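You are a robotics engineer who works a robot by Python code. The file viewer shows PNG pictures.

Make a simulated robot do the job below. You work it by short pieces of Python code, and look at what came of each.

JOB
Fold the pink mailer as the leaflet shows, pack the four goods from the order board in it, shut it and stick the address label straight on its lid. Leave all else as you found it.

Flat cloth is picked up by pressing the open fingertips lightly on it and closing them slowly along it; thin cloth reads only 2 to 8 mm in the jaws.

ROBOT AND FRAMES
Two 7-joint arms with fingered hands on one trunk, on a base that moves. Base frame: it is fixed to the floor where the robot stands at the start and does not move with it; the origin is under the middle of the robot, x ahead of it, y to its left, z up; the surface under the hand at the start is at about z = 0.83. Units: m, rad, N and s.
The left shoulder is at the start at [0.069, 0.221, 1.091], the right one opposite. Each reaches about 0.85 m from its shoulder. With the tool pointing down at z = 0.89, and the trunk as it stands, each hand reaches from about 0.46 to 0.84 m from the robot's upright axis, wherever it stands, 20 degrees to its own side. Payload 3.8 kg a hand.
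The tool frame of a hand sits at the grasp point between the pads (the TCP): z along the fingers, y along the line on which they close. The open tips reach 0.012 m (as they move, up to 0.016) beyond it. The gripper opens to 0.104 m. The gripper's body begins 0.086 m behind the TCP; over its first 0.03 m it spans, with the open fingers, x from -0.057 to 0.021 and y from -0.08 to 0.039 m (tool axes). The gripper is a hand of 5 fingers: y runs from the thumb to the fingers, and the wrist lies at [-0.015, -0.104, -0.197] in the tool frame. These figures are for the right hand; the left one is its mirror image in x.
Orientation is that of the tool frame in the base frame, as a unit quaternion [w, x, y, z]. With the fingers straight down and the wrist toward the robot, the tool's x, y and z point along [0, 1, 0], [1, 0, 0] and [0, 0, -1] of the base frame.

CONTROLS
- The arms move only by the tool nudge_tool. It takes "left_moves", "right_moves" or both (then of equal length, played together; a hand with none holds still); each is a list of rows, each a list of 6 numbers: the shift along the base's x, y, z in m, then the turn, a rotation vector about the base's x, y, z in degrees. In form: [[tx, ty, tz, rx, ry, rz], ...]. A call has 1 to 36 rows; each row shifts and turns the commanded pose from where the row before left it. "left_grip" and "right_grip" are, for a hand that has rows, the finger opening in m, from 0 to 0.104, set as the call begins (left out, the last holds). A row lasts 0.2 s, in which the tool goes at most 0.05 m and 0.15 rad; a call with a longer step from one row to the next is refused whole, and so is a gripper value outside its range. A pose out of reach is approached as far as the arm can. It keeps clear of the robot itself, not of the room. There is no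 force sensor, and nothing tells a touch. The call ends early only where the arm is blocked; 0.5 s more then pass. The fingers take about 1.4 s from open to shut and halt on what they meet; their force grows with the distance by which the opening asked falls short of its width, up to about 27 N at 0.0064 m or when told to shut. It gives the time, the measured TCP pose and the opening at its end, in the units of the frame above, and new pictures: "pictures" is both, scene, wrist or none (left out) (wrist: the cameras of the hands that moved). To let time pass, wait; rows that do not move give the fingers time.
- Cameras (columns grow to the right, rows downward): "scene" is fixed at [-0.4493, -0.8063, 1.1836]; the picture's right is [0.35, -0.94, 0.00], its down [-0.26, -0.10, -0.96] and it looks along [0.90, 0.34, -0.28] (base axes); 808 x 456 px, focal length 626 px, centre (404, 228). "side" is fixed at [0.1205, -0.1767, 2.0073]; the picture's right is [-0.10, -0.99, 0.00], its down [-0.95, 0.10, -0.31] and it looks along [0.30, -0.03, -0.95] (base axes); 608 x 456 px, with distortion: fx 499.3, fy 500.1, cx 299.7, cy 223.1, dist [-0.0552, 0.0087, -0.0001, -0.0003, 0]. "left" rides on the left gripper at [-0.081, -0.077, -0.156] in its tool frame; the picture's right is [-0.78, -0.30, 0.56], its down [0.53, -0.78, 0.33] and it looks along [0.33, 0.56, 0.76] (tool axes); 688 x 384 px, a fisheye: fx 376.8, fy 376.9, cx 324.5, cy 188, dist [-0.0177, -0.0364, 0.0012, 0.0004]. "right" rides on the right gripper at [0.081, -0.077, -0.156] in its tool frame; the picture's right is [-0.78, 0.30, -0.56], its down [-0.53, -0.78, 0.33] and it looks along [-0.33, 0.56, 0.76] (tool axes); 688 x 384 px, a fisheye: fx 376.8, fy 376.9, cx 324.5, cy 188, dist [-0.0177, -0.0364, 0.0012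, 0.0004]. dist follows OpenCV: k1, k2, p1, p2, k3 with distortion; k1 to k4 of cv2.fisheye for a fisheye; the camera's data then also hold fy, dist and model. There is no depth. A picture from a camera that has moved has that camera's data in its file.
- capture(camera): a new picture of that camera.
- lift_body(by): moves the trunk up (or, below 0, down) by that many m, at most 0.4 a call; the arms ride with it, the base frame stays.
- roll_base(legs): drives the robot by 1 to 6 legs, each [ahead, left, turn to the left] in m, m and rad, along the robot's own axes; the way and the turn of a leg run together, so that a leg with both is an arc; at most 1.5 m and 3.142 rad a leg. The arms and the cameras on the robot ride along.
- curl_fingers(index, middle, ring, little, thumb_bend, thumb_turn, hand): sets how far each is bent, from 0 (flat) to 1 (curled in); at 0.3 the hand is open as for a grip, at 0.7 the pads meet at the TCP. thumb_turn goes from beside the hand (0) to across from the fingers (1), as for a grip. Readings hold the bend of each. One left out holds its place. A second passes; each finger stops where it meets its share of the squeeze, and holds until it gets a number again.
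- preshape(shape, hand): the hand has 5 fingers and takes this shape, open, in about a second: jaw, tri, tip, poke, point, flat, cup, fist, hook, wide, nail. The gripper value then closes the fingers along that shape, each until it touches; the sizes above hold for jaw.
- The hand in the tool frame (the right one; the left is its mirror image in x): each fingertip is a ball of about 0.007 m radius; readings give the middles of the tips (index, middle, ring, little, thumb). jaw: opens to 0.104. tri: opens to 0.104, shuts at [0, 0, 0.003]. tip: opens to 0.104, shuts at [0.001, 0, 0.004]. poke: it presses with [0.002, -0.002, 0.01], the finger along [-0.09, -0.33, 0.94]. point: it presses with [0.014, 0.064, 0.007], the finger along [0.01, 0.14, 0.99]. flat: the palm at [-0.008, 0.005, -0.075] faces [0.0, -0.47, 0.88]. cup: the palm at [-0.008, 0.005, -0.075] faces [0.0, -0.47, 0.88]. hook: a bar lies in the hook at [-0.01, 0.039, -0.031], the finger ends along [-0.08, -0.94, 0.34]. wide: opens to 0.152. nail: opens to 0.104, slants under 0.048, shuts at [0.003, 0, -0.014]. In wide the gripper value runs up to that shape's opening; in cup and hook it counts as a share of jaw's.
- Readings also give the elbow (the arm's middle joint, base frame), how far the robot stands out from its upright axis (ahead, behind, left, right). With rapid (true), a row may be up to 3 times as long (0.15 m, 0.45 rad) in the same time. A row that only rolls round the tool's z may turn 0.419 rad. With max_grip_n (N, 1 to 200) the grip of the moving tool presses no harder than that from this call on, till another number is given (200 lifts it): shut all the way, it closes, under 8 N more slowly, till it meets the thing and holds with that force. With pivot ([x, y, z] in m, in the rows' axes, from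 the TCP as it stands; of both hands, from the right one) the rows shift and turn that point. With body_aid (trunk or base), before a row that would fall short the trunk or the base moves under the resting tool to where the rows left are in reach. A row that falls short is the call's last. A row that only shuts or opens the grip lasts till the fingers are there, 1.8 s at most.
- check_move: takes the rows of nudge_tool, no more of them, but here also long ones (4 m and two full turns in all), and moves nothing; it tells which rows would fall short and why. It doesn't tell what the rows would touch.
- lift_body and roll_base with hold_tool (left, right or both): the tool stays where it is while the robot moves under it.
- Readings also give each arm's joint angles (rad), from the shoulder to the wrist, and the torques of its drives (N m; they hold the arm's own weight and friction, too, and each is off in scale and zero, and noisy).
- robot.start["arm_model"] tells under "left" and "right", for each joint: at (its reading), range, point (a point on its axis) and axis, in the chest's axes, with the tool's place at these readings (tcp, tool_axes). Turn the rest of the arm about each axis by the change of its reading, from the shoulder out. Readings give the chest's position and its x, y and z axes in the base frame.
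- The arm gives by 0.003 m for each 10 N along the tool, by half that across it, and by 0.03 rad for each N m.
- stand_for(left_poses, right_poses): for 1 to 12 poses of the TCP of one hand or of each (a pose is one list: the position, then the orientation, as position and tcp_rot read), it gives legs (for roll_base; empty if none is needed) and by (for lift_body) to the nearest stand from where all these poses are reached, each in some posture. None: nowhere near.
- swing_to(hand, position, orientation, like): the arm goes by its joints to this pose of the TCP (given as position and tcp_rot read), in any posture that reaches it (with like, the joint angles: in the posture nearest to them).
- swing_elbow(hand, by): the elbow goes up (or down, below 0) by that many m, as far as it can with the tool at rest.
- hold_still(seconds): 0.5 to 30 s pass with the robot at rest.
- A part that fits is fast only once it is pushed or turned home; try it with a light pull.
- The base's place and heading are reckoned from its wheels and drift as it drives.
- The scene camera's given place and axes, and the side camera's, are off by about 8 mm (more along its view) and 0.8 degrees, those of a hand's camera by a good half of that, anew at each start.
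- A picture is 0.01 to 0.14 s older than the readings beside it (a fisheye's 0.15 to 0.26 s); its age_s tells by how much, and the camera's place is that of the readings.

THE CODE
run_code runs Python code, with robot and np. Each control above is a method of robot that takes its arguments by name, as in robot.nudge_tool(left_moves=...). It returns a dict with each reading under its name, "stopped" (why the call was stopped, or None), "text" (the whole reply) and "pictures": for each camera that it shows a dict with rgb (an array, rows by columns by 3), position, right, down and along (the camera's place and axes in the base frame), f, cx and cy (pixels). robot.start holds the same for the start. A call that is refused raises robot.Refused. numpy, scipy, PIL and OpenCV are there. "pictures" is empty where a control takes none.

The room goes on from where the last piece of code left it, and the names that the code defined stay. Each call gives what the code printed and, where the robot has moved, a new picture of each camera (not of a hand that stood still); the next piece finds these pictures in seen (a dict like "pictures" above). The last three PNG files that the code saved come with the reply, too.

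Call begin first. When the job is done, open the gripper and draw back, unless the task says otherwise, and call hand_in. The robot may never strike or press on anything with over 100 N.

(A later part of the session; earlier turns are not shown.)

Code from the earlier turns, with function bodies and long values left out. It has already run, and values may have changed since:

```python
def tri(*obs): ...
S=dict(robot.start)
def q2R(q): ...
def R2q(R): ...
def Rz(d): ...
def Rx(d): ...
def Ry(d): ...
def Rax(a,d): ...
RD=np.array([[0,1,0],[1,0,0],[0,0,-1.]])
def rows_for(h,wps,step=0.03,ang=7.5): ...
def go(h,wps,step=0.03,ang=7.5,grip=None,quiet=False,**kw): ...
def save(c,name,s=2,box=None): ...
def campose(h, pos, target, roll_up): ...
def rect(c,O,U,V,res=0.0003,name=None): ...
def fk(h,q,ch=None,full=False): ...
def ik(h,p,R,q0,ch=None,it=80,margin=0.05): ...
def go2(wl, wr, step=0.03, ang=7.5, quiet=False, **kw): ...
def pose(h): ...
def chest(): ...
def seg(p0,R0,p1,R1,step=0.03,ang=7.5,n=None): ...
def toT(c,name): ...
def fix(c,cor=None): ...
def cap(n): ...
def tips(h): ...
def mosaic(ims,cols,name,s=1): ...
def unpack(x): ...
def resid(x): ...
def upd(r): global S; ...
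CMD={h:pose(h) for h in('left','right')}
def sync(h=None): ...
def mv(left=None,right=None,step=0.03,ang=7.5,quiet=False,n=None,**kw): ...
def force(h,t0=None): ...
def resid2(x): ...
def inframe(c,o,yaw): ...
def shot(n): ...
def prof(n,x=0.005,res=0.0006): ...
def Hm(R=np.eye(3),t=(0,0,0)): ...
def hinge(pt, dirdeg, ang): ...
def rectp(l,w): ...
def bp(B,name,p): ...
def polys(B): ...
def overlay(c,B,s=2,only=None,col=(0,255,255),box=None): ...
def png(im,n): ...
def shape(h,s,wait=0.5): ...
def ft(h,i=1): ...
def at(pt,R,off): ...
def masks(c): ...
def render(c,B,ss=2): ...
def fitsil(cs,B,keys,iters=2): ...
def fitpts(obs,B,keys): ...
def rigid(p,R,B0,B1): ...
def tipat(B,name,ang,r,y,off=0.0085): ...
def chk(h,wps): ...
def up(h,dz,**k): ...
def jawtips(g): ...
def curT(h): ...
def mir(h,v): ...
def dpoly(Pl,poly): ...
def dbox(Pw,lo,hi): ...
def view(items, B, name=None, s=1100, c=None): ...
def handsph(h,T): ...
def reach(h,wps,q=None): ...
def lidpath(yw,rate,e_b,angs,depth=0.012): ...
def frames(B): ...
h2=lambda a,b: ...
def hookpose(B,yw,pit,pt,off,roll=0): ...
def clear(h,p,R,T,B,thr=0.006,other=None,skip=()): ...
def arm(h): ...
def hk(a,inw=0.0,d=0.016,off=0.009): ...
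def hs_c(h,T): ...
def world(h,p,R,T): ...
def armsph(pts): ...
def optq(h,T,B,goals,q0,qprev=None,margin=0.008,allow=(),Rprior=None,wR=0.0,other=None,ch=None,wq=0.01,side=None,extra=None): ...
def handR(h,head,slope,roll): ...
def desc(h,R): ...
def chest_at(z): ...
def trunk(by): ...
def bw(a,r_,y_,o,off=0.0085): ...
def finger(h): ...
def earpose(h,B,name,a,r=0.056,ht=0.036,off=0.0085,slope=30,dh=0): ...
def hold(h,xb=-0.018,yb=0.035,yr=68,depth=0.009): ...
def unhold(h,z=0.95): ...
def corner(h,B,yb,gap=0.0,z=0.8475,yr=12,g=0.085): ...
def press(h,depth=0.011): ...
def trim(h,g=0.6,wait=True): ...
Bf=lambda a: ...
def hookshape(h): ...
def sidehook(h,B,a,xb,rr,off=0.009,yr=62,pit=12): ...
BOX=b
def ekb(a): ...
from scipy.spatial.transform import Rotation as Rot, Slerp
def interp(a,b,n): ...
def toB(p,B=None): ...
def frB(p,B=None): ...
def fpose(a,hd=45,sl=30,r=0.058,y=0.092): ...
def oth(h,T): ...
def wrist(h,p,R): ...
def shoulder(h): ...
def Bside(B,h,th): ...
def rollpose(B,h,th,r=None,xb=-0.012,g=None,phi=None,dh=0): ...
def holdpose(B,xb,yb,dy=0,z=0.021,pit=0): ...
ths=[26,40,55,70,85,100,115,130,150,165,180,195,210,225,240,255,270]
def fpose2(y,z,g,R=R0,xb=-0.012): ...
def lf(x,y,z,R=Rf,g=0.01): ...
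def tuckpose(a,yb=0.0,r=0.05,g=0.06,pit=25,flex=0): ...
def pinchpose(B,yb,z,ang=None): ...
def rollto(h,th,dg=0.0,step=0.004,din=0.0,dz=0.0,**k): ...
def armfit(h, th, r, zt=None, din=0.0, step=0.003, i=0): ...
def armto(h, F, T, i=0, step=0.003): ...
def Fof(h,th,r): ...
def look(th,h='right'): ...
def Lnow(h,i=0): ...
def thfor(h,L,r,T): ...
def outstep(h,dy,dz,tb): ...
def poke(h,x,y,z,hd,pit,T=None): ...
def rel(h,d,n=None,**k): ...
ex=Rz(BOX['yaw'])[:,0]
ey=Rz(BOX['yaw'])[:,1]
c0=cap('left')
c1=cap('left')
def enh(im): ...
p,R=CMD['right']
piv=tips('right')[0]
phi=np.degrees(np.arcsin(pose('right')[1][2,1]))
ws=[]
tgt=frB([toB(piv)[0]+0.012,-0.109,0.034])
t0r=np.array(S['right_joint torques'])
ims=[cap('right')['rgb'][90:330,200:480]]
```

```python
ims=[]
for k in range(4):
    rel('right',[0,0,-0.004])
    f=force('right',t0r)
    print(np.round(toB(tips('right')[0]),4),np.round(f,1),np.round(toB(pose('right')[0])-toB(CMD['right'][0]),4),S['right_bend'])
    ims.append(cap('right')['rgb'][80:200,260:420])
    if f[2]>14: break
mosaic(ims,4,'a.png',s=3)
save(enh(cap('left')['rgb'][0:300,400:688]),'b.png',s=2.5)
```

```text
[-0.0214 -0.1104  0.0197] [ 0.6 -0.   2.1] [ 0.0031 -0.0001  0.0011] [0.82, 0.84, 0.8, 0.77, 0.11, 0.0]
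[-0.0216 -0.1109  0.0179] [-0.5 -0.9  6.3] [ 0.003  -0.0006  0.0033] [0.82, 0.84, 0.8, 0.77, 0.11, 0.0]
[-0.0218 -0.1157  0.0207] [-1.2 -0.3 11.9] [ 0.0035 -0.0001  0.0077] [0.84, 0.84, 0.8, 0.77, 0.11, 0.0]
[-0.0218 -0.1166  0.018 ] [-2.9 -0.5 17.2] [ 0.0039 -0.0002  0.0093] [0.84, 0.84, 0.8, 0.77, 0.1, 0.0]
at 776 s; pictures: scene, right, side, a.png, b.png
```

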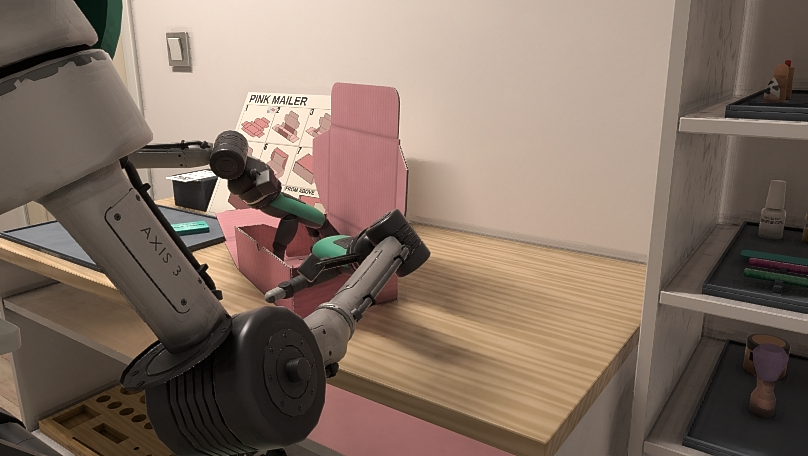

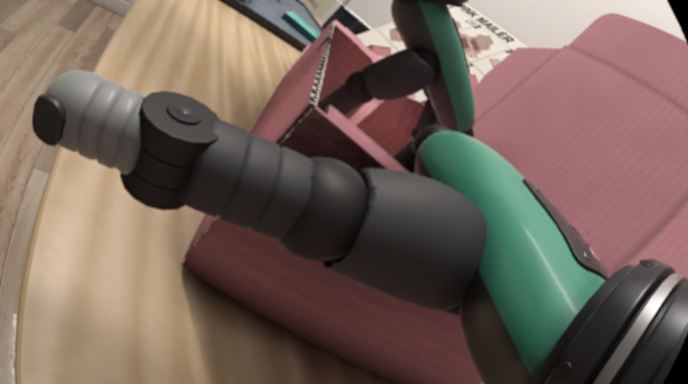

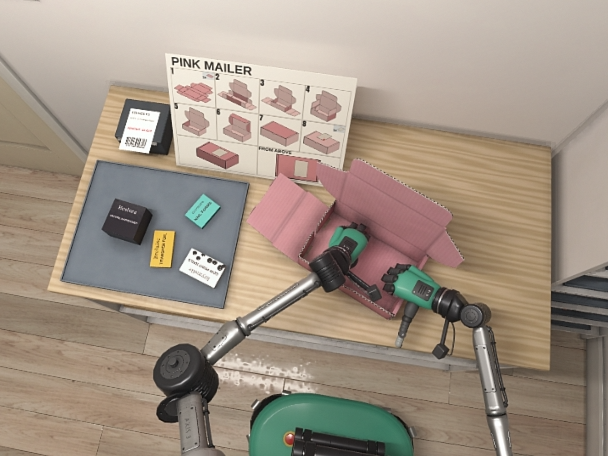

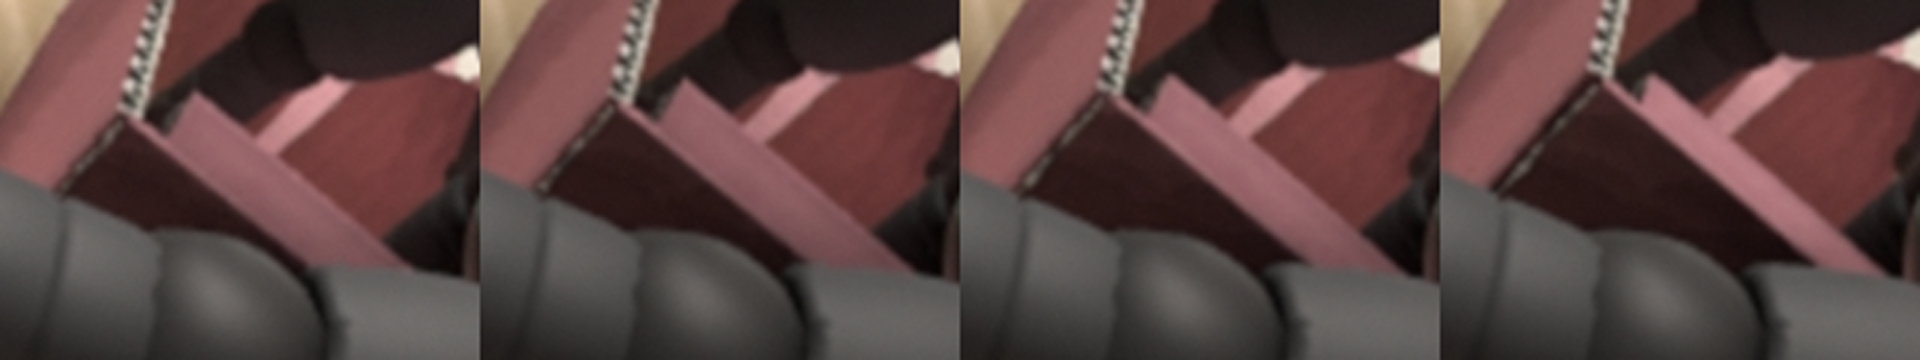

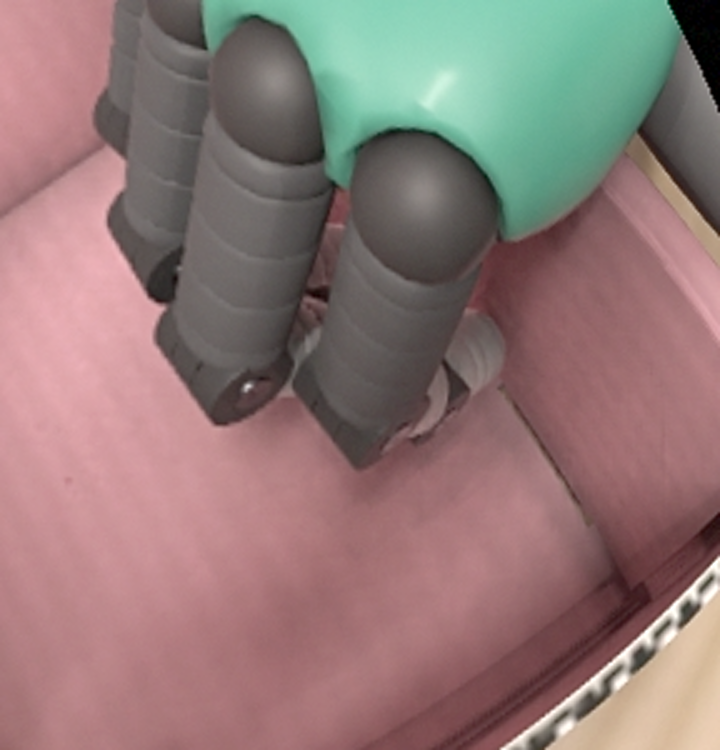

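```python
ims=[];iml=[]
for k in range(2):
    rel('right',[0,0,-0.0035])
    f=force('right',t0r)
    print(np.round(toB(tips('right')[0]),4),np.round(f,1),np.round(toB(pose('right')[0])-toB(CMD['right'][0]),4),S['right_bend'])
    ims.append(cap('right')['rgb'][80:200,260:420]); iml.append(enh(cap('left')['rgb'][100:260,528:688]))
    if f[2]>26: break
rel('right',[0,0,0.022])
print(np.round(toB(tips('right')[0]),4),np.round(force('right',t0r),1))
ims.append(cap('right')['rgb'][80:200,260:420]); iml.append(enh(cap('left')['rgb'][100:260,528:688]))
rel('right',ey*0.013+[0,0,0.003])
print(np.round([toB(t) for t in tips('right')],4).tolist())
ims.append(cap('right')['rgb'][80:200,260:420]); iml.append(enh(cap('left')['rgb'][100:260,528:688]))
mosaic(ims,4,'a.png',s=3); mosaic(iml,4,'b.png',s=3)
```

```text
[-0.0215 -0.1165  0.0176] [-4.1 -0.4 21.6] [ 0.0042 -0.0001  0.0124] [0.85, 0.84, 0.8, 0.77, 0.1, 0.0]
[-0.0217 -0.1155  0.0151] [-6.  -0.2 29.7] [0.0041 0.0008 0.0133] [0.85, 0.84, 0.8, 0.77, 0.1, 0.0]
[-0.0232 -0.1164  0.0234] [-1.8 -3.2 -0.2]
[[-0.0203, -0.1052, 0.0286], [-0.0069, -0.0971, 0.0323], [0.0082, -0.0943, 0.0298], [0.0251, -0.0872, 0.0357], [-0.1222, -0.159, 0.0734]]
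at 780 s; pictures: scene, right, side, a.png, b.png
```

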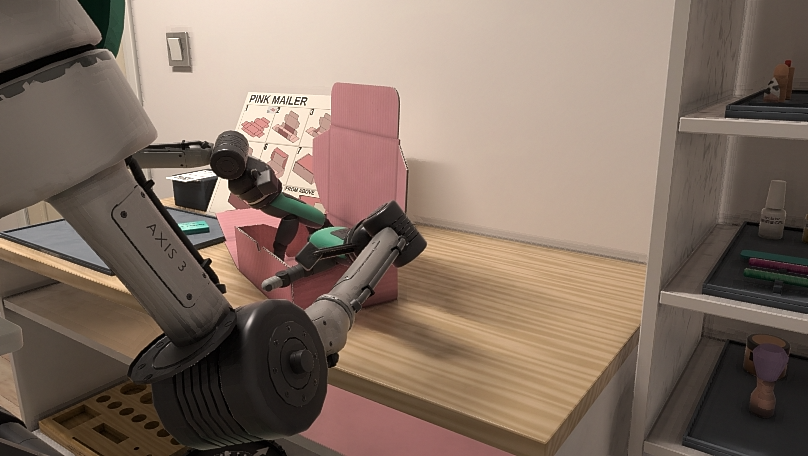

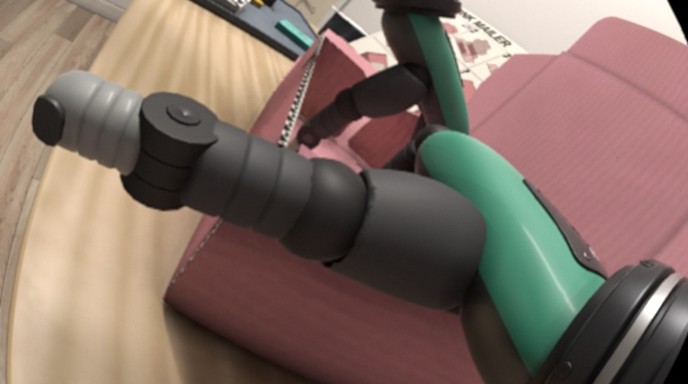

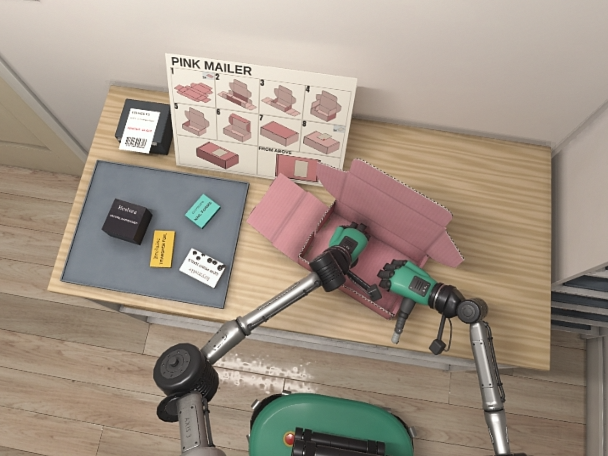

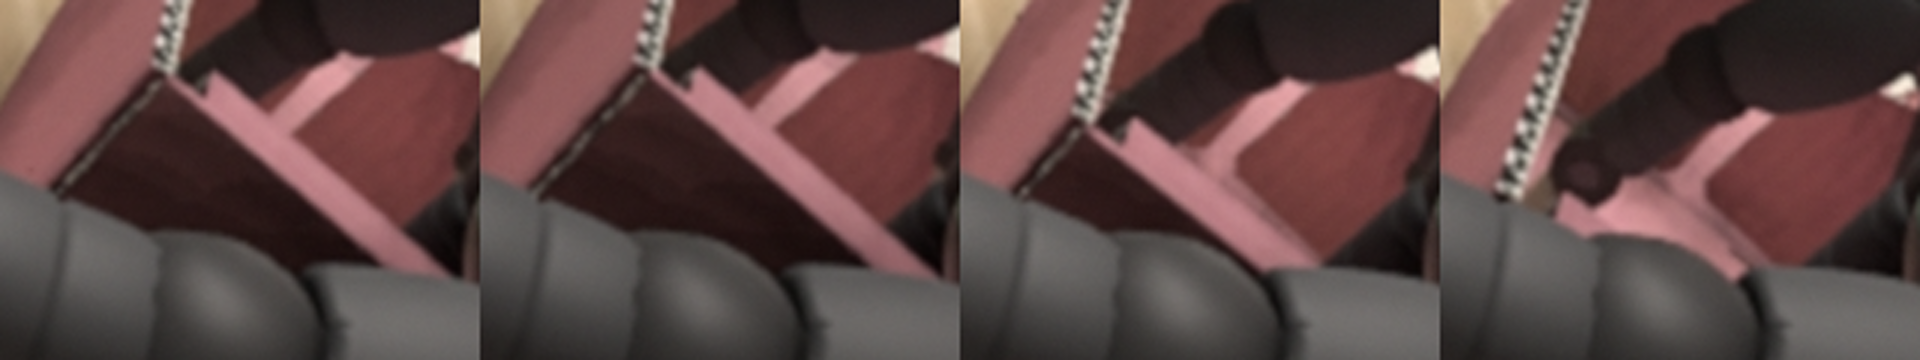

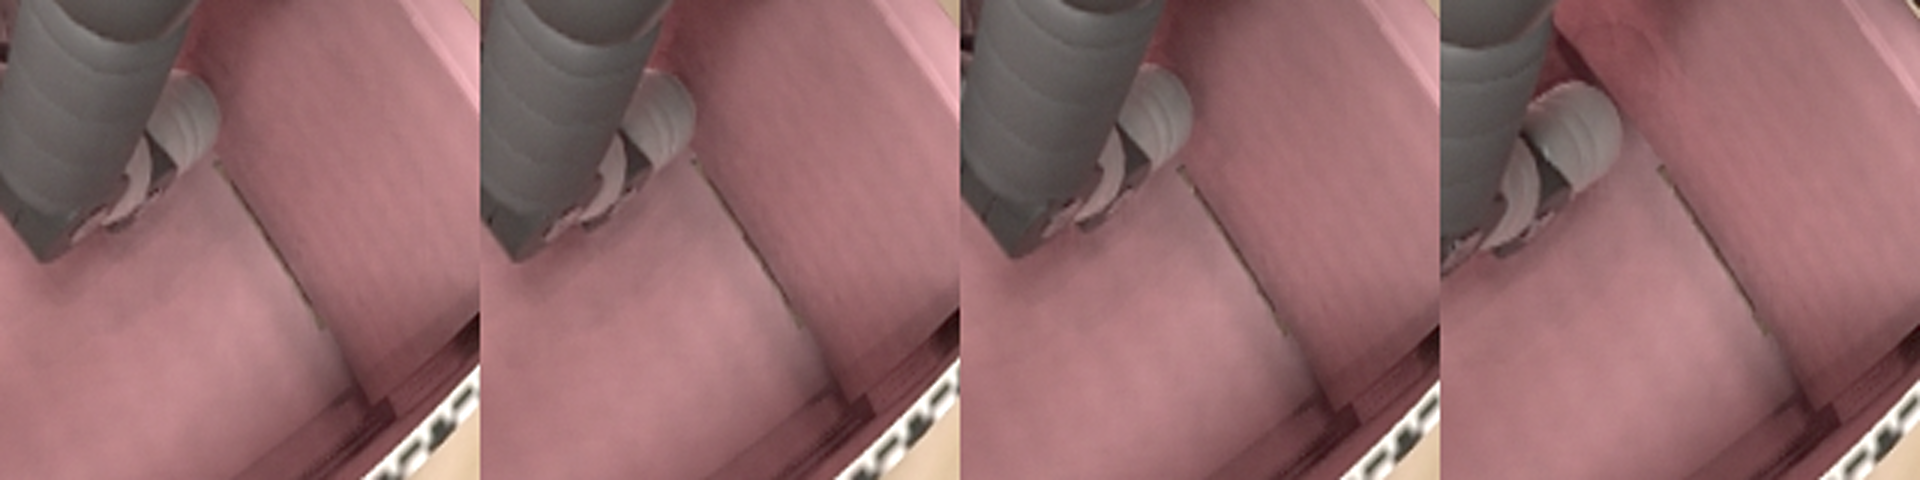

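```python
rel('right',ey*0.004+[0,0,0.02])
p,R=CMD['right']
mv(right=[(p+[0,0,0.07],R),(p+[0,0,0.09]-ey*0.10-ex*0.03,R)],step=0.015,quiet=True)
shape('right','jaw',0.5)
BOX.update(sideR=90,spR=90,inR=90,eFR=90,eBR=90,front=90,back=89)
cs=[cap('side'),cap('scene')]; cl=cap('left')
D=fitsil(cs,dict(BOX),['x','y','yaw','back','lid','wingR','wingL','sideL'])
save(enh(cl['rgb'][0:300,380:688]),'a.png',s=3)
mosaic([overlay(cs[1],D,2,box=(200,60,544,352)),overlay(cs[0],D,2,box=(240,100,540,392))],2,'b.png')
```

```text
{'x': 0.4588, 'y': -0.2357, 'yaw': -24.2322, 'back': 94.2819, 'lid': -9.3845, 'wingR': 27.788, 'wingL': -1.6352, 'sideL': 24.7146} it 24 err 4869.2
at 787 s; pictures: scene, right, side, a.png, b.png
```

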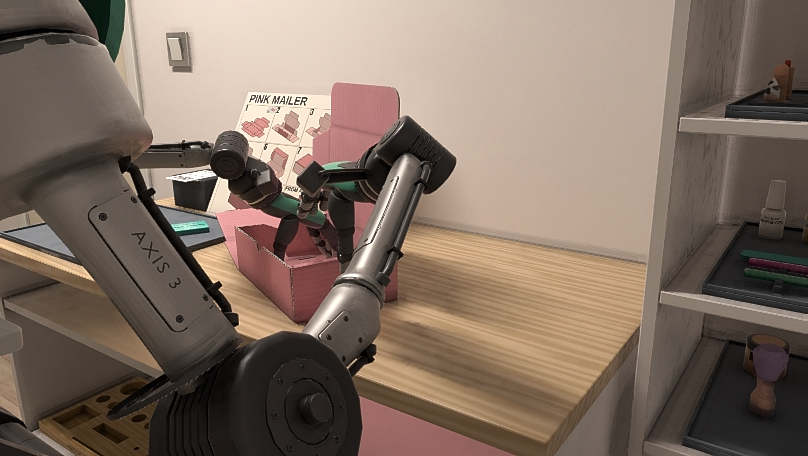

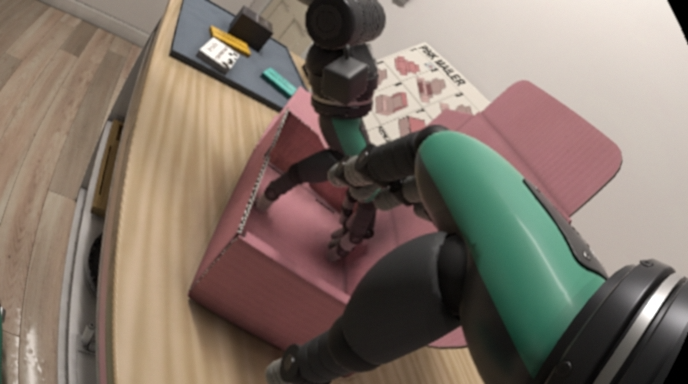

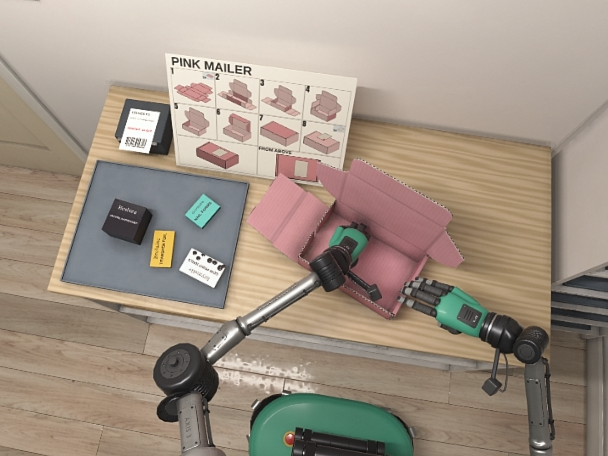

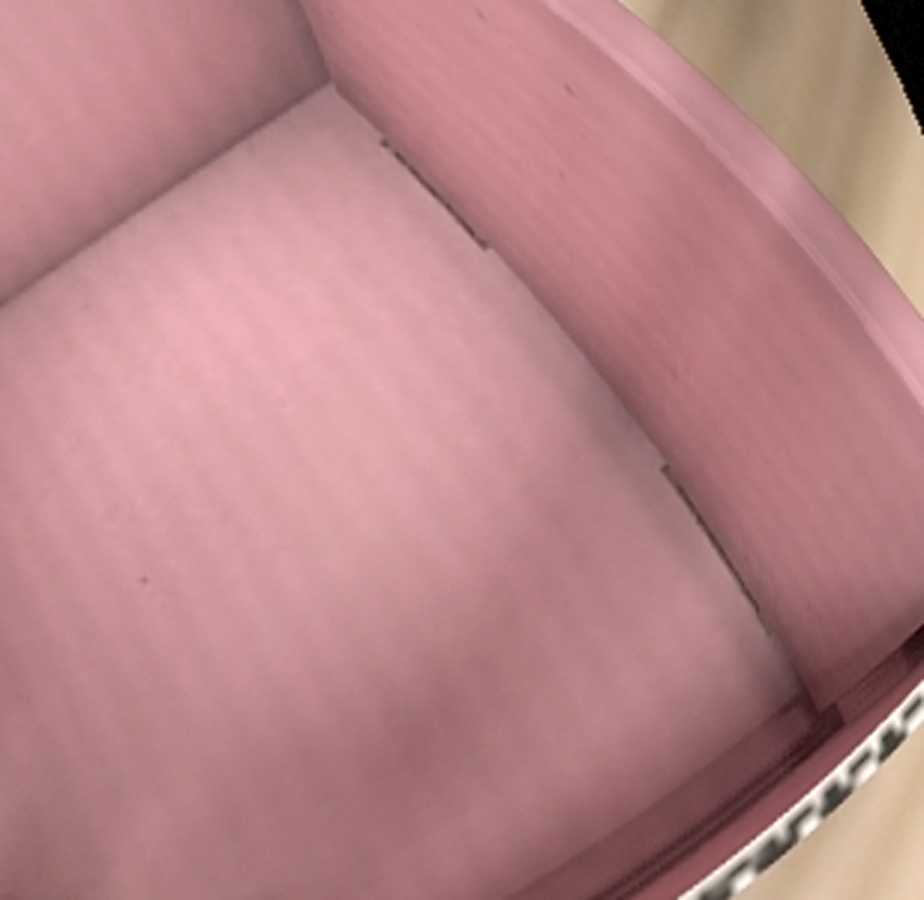

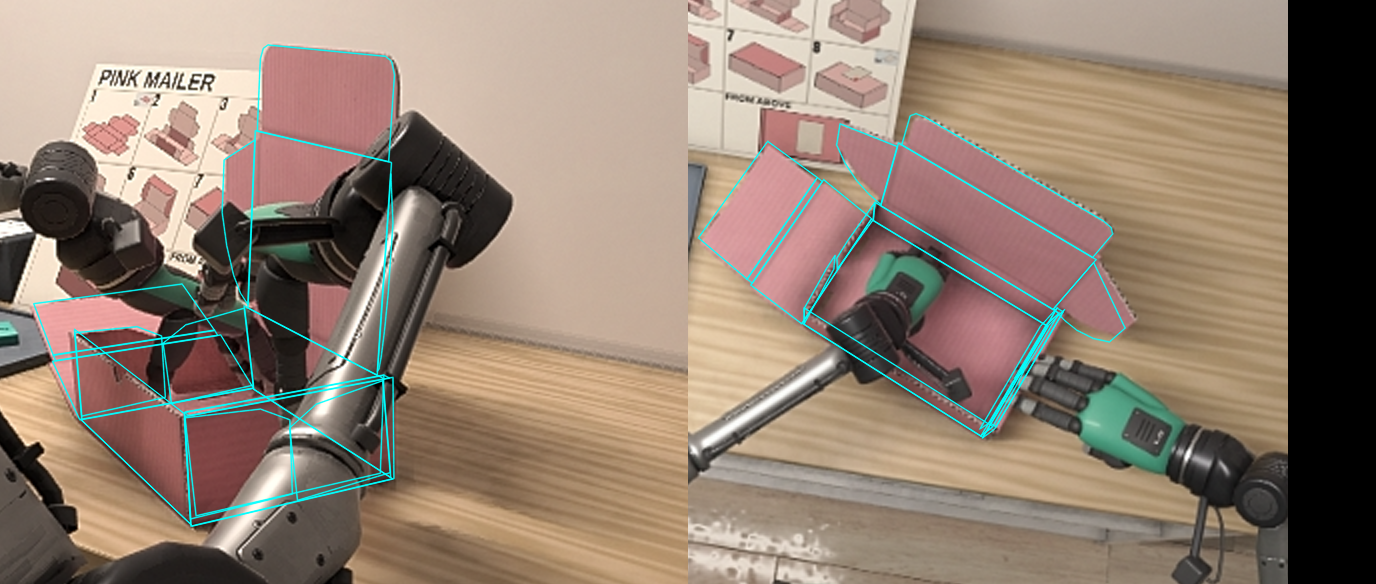

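```python
BOX.update(x=0.4580,y=-0.2362,yaw=-24.0,back=88.5,lid=-2,wingR=21.5,wingL=0,sideL=24.5,front=89.5)
ex=Rz(BOX['yaw'])[:,0]; ey=Rz(BOX['yaw'])[:,1]
mv(right=[(np.array([0.27,-0.56,1.0]),Rz(30)@Ry(-15)@RD)],step=0.03,right_grip=0.085,quiet=True)
p,R=pose('left')
Rp=Rz(BOX['yaw']-5)@RD
pp=(frB([-0.079,0.028,0.036]),Rp)
mv(left=[(p+[0,0,0.004],R),(p+[0,0,0.10],R)],step=0.02,quiet=True)
mv(left=[(pp[0]+[0,0,0.08],Rp)],left_grip=0.045,step=0.02,quiet=True)
trim('left')
mv(left=[pp],step=0.015,quiet=True)
mv(left=[CMD['left']],left_grip=0.0,max_grip_n=20,quiet=True)
upd(robot.hold_still(seconds=0.5))
print(np.round([toB(t) for t in tips('left')],4).tolist())
B1=dict(BOX,x=0.415,y=-0.29,yaw=24)
def Bmix(B0,B1,t): 
    D=dict(B0)
    for k in ('x','y','yaw'): D[k]=B0[k]+(B1[k]-B0[k])*t
    return D
p,R=CMD['left']
ws=[rigid(p+[0,0,0.001],R,BOX,Bmix(BOX,B1,t)) for t in np.linspace(0,1,7)[1:]]
print(np.round(ws[-1][0],3),chk('left',ws))
for t in np.linspace(0,1,7): print(np.round([bp(Bmix(BOX,B1,t),'inL',(0.076,y,0)) for y in (-0.073,0.073)],3).tolist())
```

```text
[[-0.0735, 0.021, 0.0336], [-0.0742, 0.0395, 0.0329], [-0.0749, 0.0549, 0.0368], [-0.0732, 0.0699, 0.0485], [-0.0859, 0.0285, 0.0338]]
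['every row is in reach']
[ 0.331 -0.297  0.867] True
[[0.636, -0.015, 0.899], [0.503, 0.044, 0.899]]
[[0.597, -0.002, 0.899], [0.456, 0.039, 0.899]]
[[0.554, 0.007, 0.899], [0.41, 0.028, 0.899]]
[[0.51, 0.011, 0.899], [0.364, 0.011, 0.899]]
[[0.463, 0.01, 0.899], [0.319, -0.011, 0.899]]
[[0.417, 0.003, 0.899], [0.276, -0.037, 0.899]]
[[0.37, -0.01, 0.899], [0.237, -0.069, 0.899]]
at 799 s; pictures: scene, right, left, side
```

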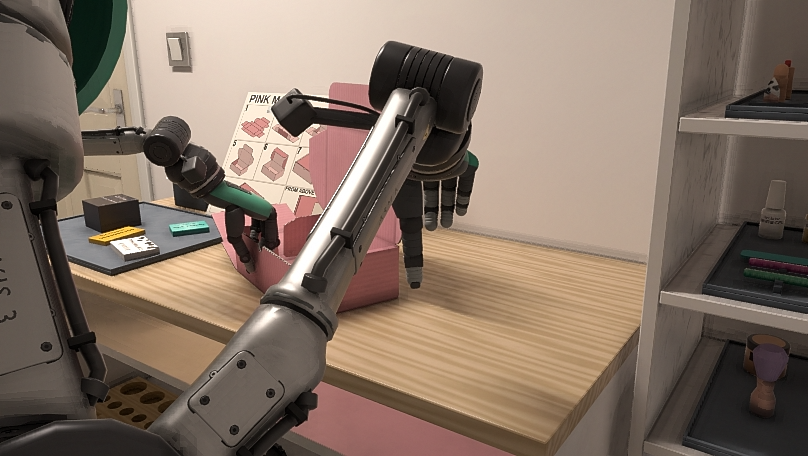

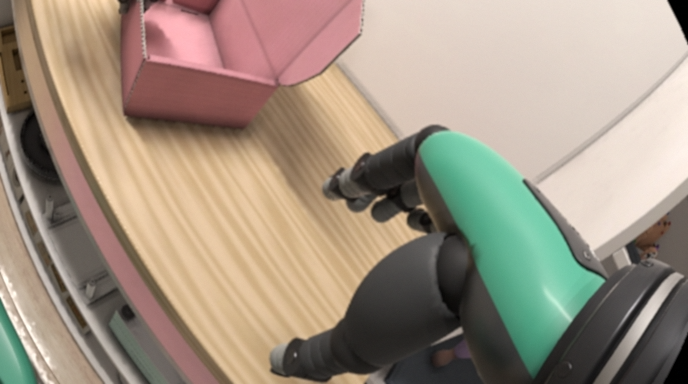

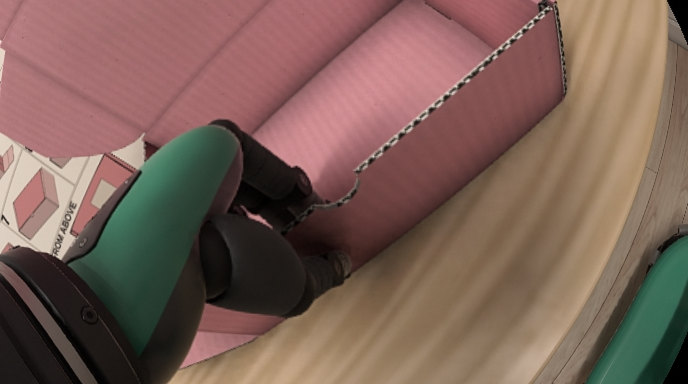

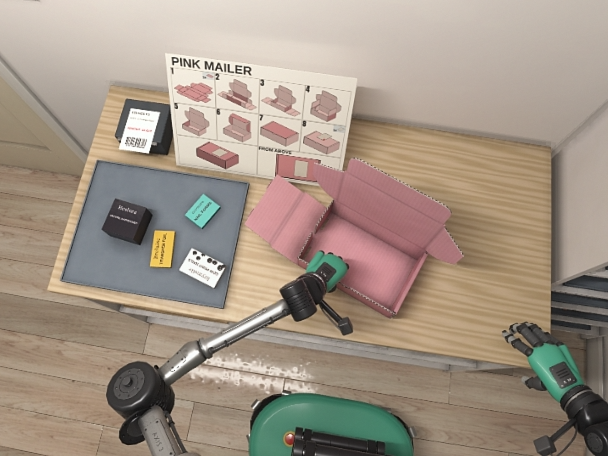

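```python
mv(left=ws,step=0.008,ang=2.5,quiet=True)
cs=[cap('side'),cap('scene')]
D=fitsil(cs,dict(B1,yaw=20),['x','y','yaw'])
mosaic([overlay(cs[1],D,2,box=(200,60,544,352)),overlay(cs[0],D,2,box=(240,100,540,392))],2,'b.png')
```

```text
{'x': 0.4179, 'y': -0.2949, 'yaw': 23.1171} it 4 err 7918.7
at 804 s; pictures: scene, left, side, b.png
```

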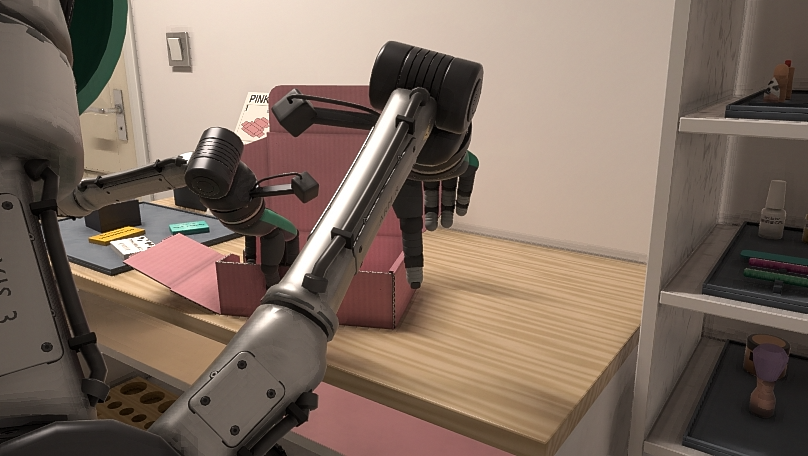

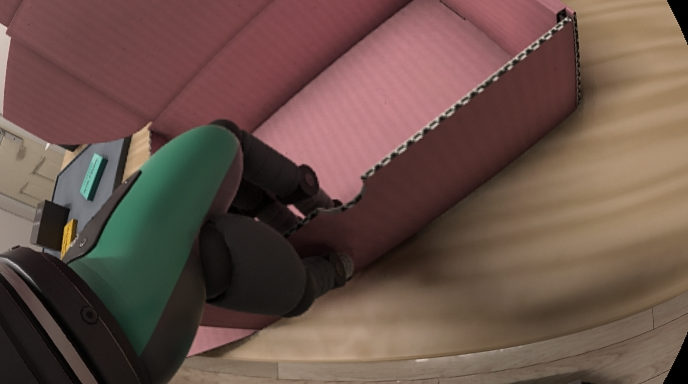

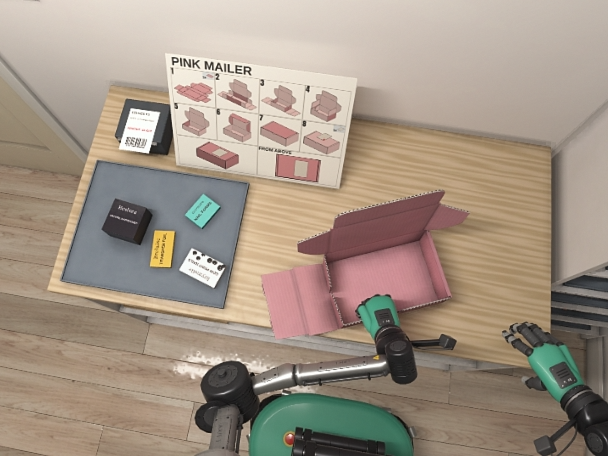

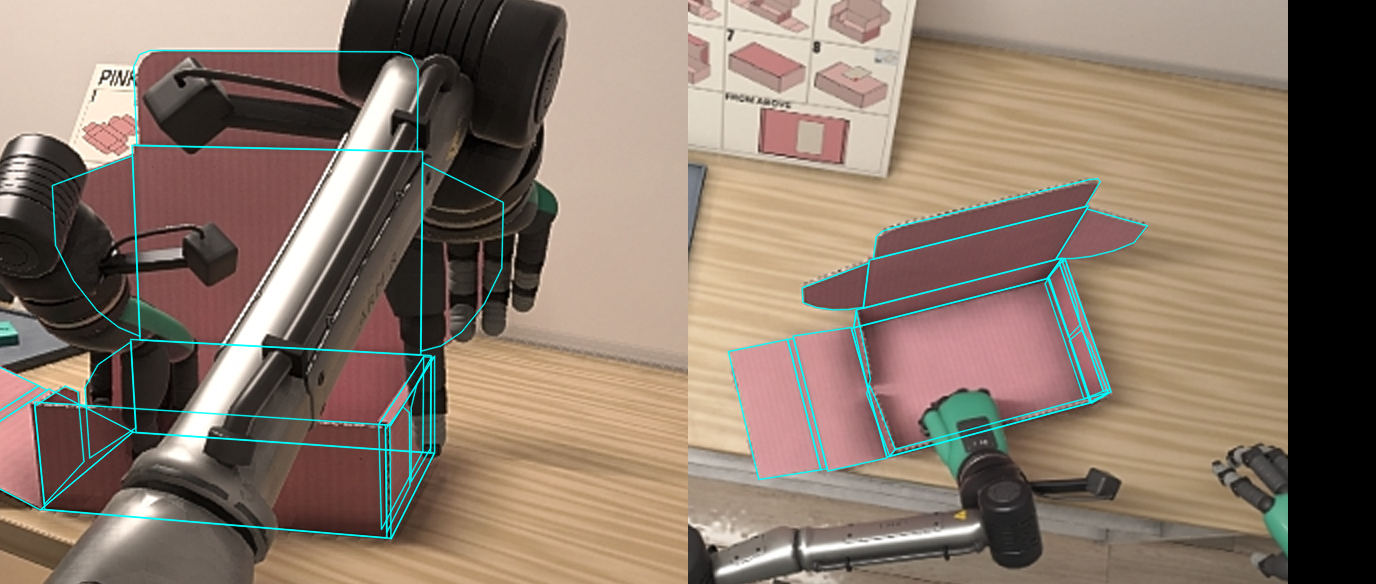

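```python
mv(left=[CMD['left']],left_grip=0.04,max_grip_n=200,quiet=True)
p,R=CMD['left']
mv(left=[(p+[0,0,0.09],R)],step=0.02,quiet=True)
BOX.update(x=D['x'],y=D['y'],yaw=D['yaw'])
p0,R0,g,phi,_=rollpose(BOX,'left',26)
start=(frB([-0.02,0.345,0.050]),R0)
way=[(frB([-0.12,0.15,0.16]),Rz(-15)@Ry(-25)@RD),(frB([-0.05,0.33,0.15]),R0)]
print([clear('left',*w,jawtips(0.04),BOX,thr=0.015) for w in interp(CMD['left'],way[0],3)+interp(way[0],way[1],4)+[start]])
if chk('left',way+[start]+[rollpose(BOX,'left',t)[:2] for t in ths]):
    mv(left=way,step=0.03,left_grip=0.02,quiet=True)
cs=[cap('side'),cap('scene')]
D=fitsil(cs,dict(BOX),['x','y','yaw','lid','sideL','wingL'])
```

```text
[{}, {}, {}, {}, {}, {}, {}, {}]
['left hand would fall short: row 2, 3, 4, 5, 6, 7, 8, 9, 10, 11, 12 (row 2: joint 4 at its end (1 is at the shoulder); short by 0.039 m and 0.227 rad; another posture of the arm reaches the last pose; with body_aid the robot looks for a place from which the rows are in reach)']
{'x': 0.4185, 'y': -0.293, 'yaw': 23.686, 'lid': -0.9546, 'sideL': 24.9559, 'wingL': -2.7188} it 24 err 7364.5
at 807 s; pictures: scene, left, side
```

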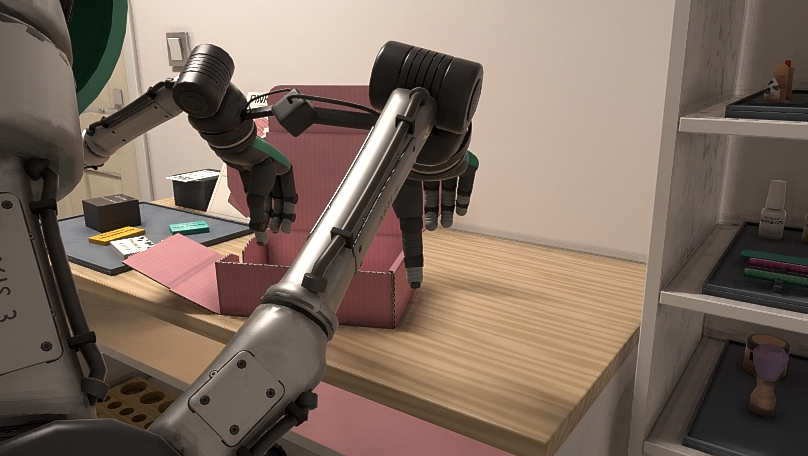

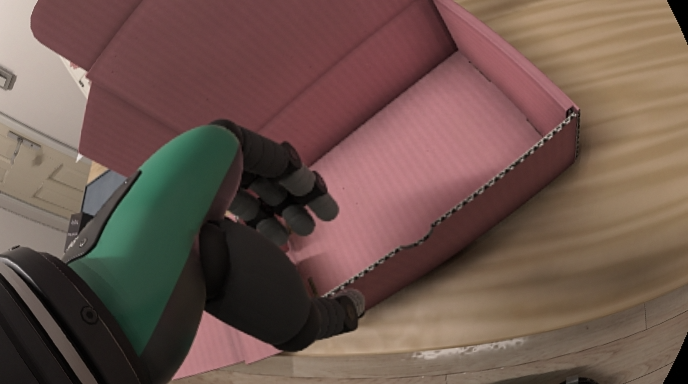

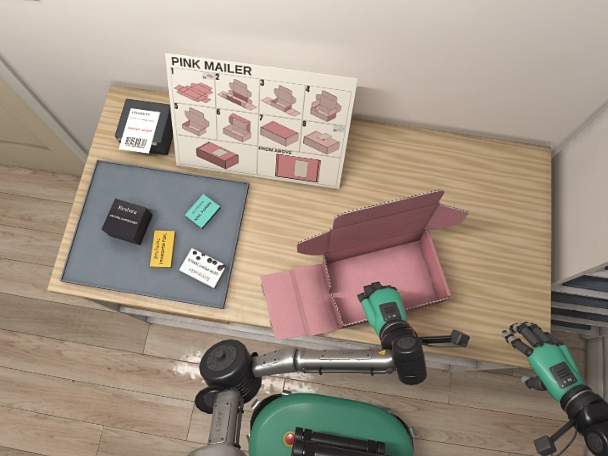

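```python
BOX.update(x=0.4182,y=-0.294,yaw=23.4,lid=-1.5,wingL=-2)
ex=Rz(BOX['yaw'])[:,0]; ey=Rz(BOX['yaw'])[:,1]
p0,R0,g,phi,_=rollpose(BOX,'left',26)
start=(frB([-0.025,0.345,0.050]),R0)
way=[(frB([-0.04,0.10,0.135]),Rz(-30)@Ry(-5)@RD),(frB([-0.03,0.22,0.13]),Rz(-60)@Ry(-25)@RD),(frB([-0.025,0.345,0.12]),R0)]
pp=[CMD['left']]+way
print([clear('left',*w,jawtips(0.04),BOX,thr=0.012) for a,b in zip(pp[:-1],pp[1:]) for w in interp(a,b,3)])
print([round(np.linalg.norm(wrist('left',*w)-[-0.065,-0.055,1.226]),3) for w in way+[start]])
if chk('left',way+[start]+[rollpose(BOX,'left',t,xb=-0.025)[:2] for t in ths]):
    mv(left=way,step=0.03,left_grip=0.012,quiet=True)
    RH=holdpose(BOX,0.002,-0.03,0,z=0.021)
    wr=[(frB([-0.10,-0.12,0.16]),RH[1]),(RH[0]+[0,0,0.11]-ex*0.01,RH[1]),RH]
    pp=[CMD['right']]+wr
    print([clear('right',*w,jawtips(0.085),BOX,thr=0.008) for a,b in zip(pp[:-1],pp[1:]) for w in interp(a,b,3)], chk('right',wr))
```

```text
[{}, {}, {}, {}, {}, {}, {}, {}, {}]
[np.float64(0.331), np.float64(0.34), np.float64(0.464), np.float64(0.508)]
['left hand would fall short: row 4, 5, 6, 7, 8, 9, 10, 11, 12, 13, 14, 15, 16, 17, 18, 19, 20 (row 4: joint 3, 5 at its end (1 is at the shoulder); short by 0.091 m and 0.489 rad; another posture of the arm reaches the last pose; with body_aid the robot looks for a place from which the rows are in reach)']
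at 807 s; pictures: scene, side
```

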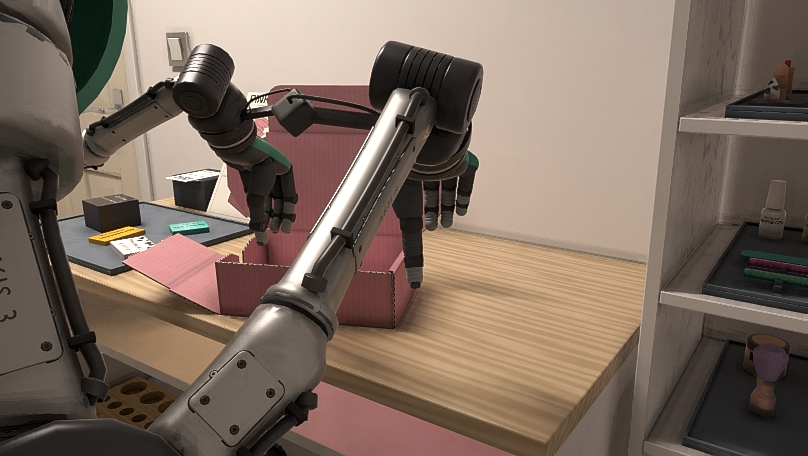

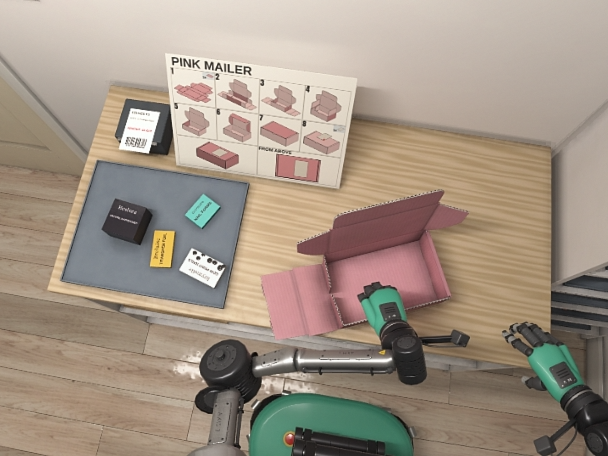

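```python
mv(left=way[:2],step=0.03,left_grip=0.012,quiet=True)
print(S['left_joint angles'],S['left_elbow'])
r=robot.swing_elbow(hand='left',by=-0.15); upd(r)
print(S['left_joint angles'],S['left_elbow'], pose('left')[0]-CMD['left'][0])
print(chk('left',way[2:]+[start]+[rollpose(BOX,'left',t,xb=-0.025)[:2] for t in ths]))
```

```text
[0.6, 1.541, -0.951, 2.199, 2.279, -0.349, -1.126] [0.0281, 0.2369, 1.2031]
[-0.194, 0.955, 0.082, 2.194, 1.635, -0.862, -0.782] [-0.0263, 0.1983, 1.0555] [-0.0025  0.0003 -0.0018]
['every row is in reach']
True
at 812 s; pictures: scene, left, side
```

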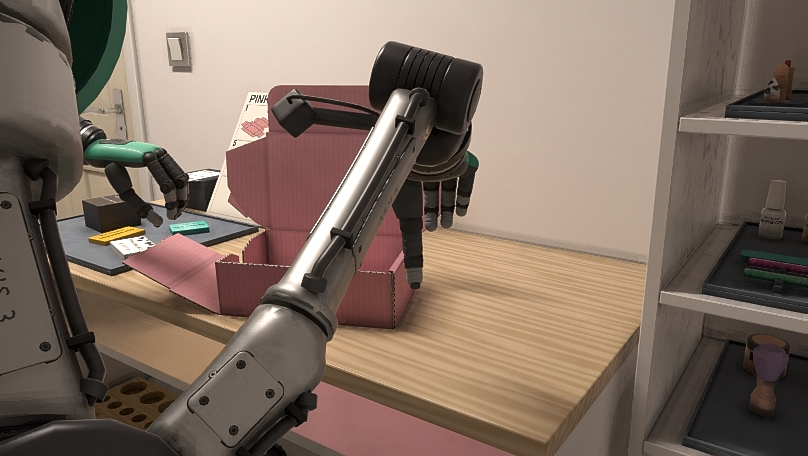

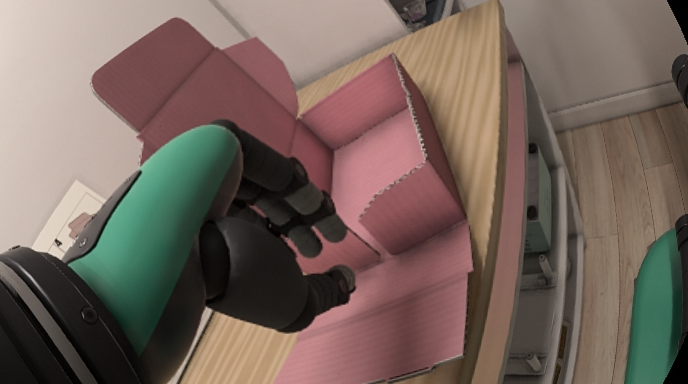

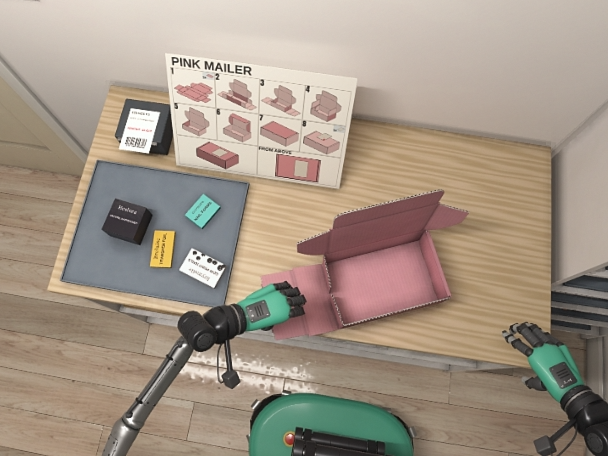

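```python
mv(left=way[2:],step=0.03,quiet=True)
RH=holdpose(BOX,0.001,-0.028,0,z=0.021)
wr=[(frB([-0.10,-0.12,0.16]),RH[1]),(RH[0]+[0,0,0.11]-ex*0.01,RH[1]),RH]
pp=[CMD['right']]+wr
print([clear('right',*w,jawtips(0.085),BOX,thr=0.008) for a,b in zip(pp[:-1],pp[1:]) for w in interp(a,b,3)])
if chk('right',wr):
    mv(right=wr[:2],step=0.03,quiet=True)
    trim('right')
    mv(right=wr[2:],step=0.02,quiet=True)
    t0r=press('right')
    mv(left=[start],step=0.02,quiet=True)
    trim('left')
    print(np.round([toB(t) for t in tips('left')],4).tolist())
    cs=[cap('side'),cap('scene')]; cr=cap('right'); cl=cap('left')
    mosaic([overlay(cl,BOX,1),overlay(cr,BOX,1)],2,'a.png')
```

```text
[{}, {}, {}, {}, {}, {}, {}, {}, {'index_tip/floor': 7, 'middle_tip/floor': 7, 'middle/back': 4}]
['every row is in reach']
hold force [-2.7  1.9 17.5] [0.8375 0.84   0.8429 0.8579 0.8381]
[[-0.0315, 0.335, 0.059], [-0.0131, 0.3357, 0.0592], [0.0021, 0.3389, 0.0612], [0.017, 0.3484, 0.0692], [-0.0242, 0.3498, 0.036]]
at 824 s; pictures: scene, right, left, side, a.png
```

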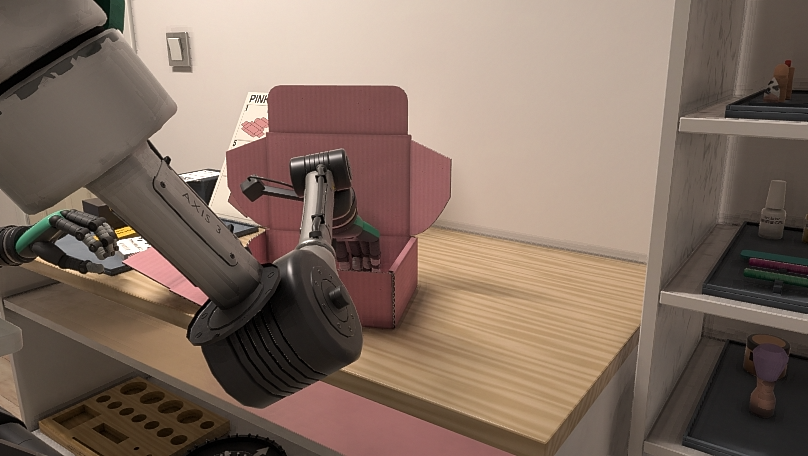

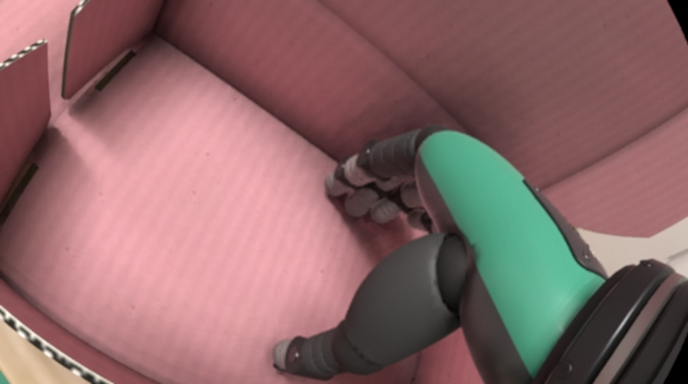

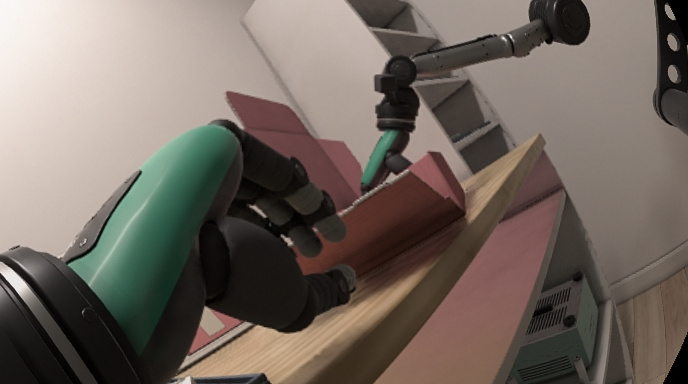

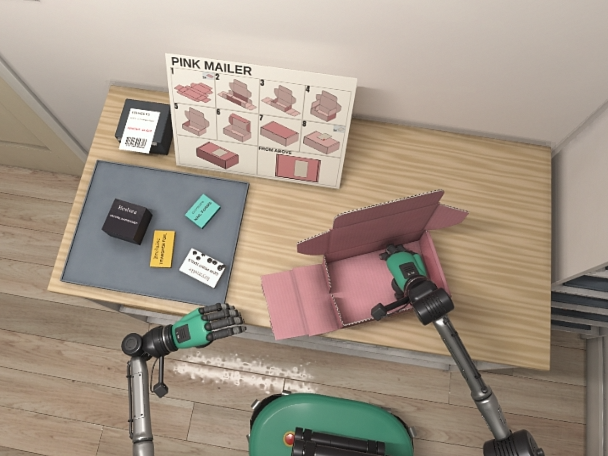

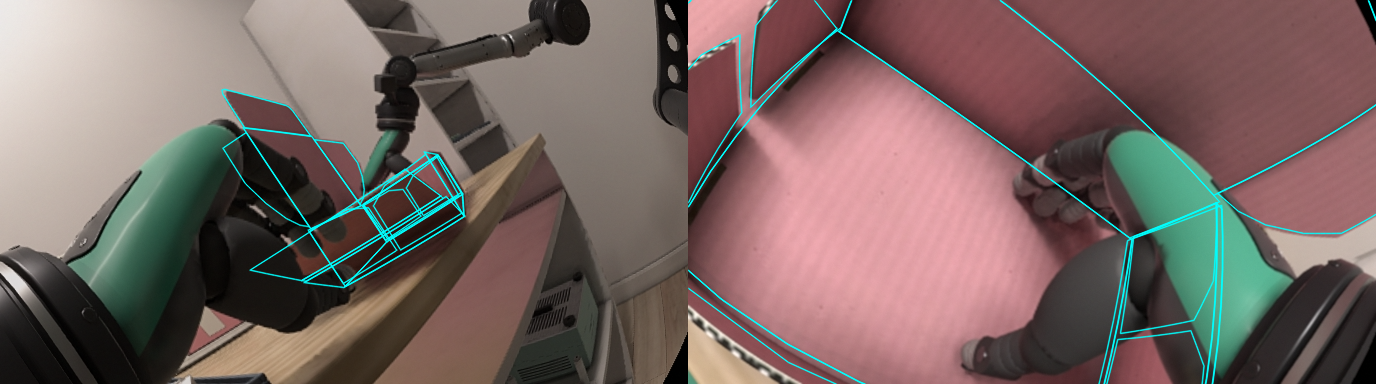

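```python
XB=-0.025
def edgepose(th,g=0.012):
    D=Bside(BOX,'left',th) if th>26 else dict(BOX)
    e=toB(bp(D,'inL',(0.076,0,0)))
    R=Rz(BOX['yaw']-90)@Ry(-62)@RD
    return frB([XB,e[1]-0.006,e[2]-0.028])-R@np.array([0,0.008+g/2,0.003]),R
e0=edgepose(0)
ws=[(e0[0]+ey*0.04,e0[1]),e0]
print([clear('left',*w,jawtips(0.012),BOX) for w in ws])
mv(left=ws,step=0.01,quiet=True)
mv(left=[edgepose(t) for t in (33,40,50,60)],step=0.008,quiet=True)
c1=cap('left')
def rolltoL(th,g,phi,r=0.051,step=0.006,**k):
    p,R,_,_,D=rollpose(BOX,'left',th,r=r,xb=XB,g=g,phi=phi)
    mv(left=[(p,R)],step=step,ang=2.5,quiet=True,**k)
    print(th,'err',np.round(toB(pose('left')[0])-toB(p),4),'gap',S['left_finger_gap'],'idx',np.round(toB(tips('left')[0]),4),'thumb',np.round(toB(tips('left')[4]),4),'hold',np.round(force('right',t0r),1))
    return D
D=rolltoL(70,0.03,60,left_grip=0.033)
cs=[cap('side'),cap('scene')]; c2=cap('left')
D=fitsil(cs,D,['x','y','yaw'])
mosaic([overlay(c1,Bside(BOX,'left',60),1),overlay(c2,D,1)],2,'a.png')
save(overlay(cs[0],D,3,box=(220,160,500,380)),'b.png',s=1)
```

```text
[{}, {'index/inL': -2, 'middle/inL': -9, 'middle_tip/inL': 6, 'ring/inL': -5}]
70 err [-0.0025  0.0019 -0.0014] gap 0.0365 idx [-0.0338  0.2003  0.1176] thumb [-0.0276  0.2249  0.0765] hold [-3.1  1.8 18.2]
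{'x': 0.4192, 'y': -0.2938, 'yaw': 23.5143} it 2 err 7354.5
at 829 s; pictures: scene, left, side, a.png, b.png
```

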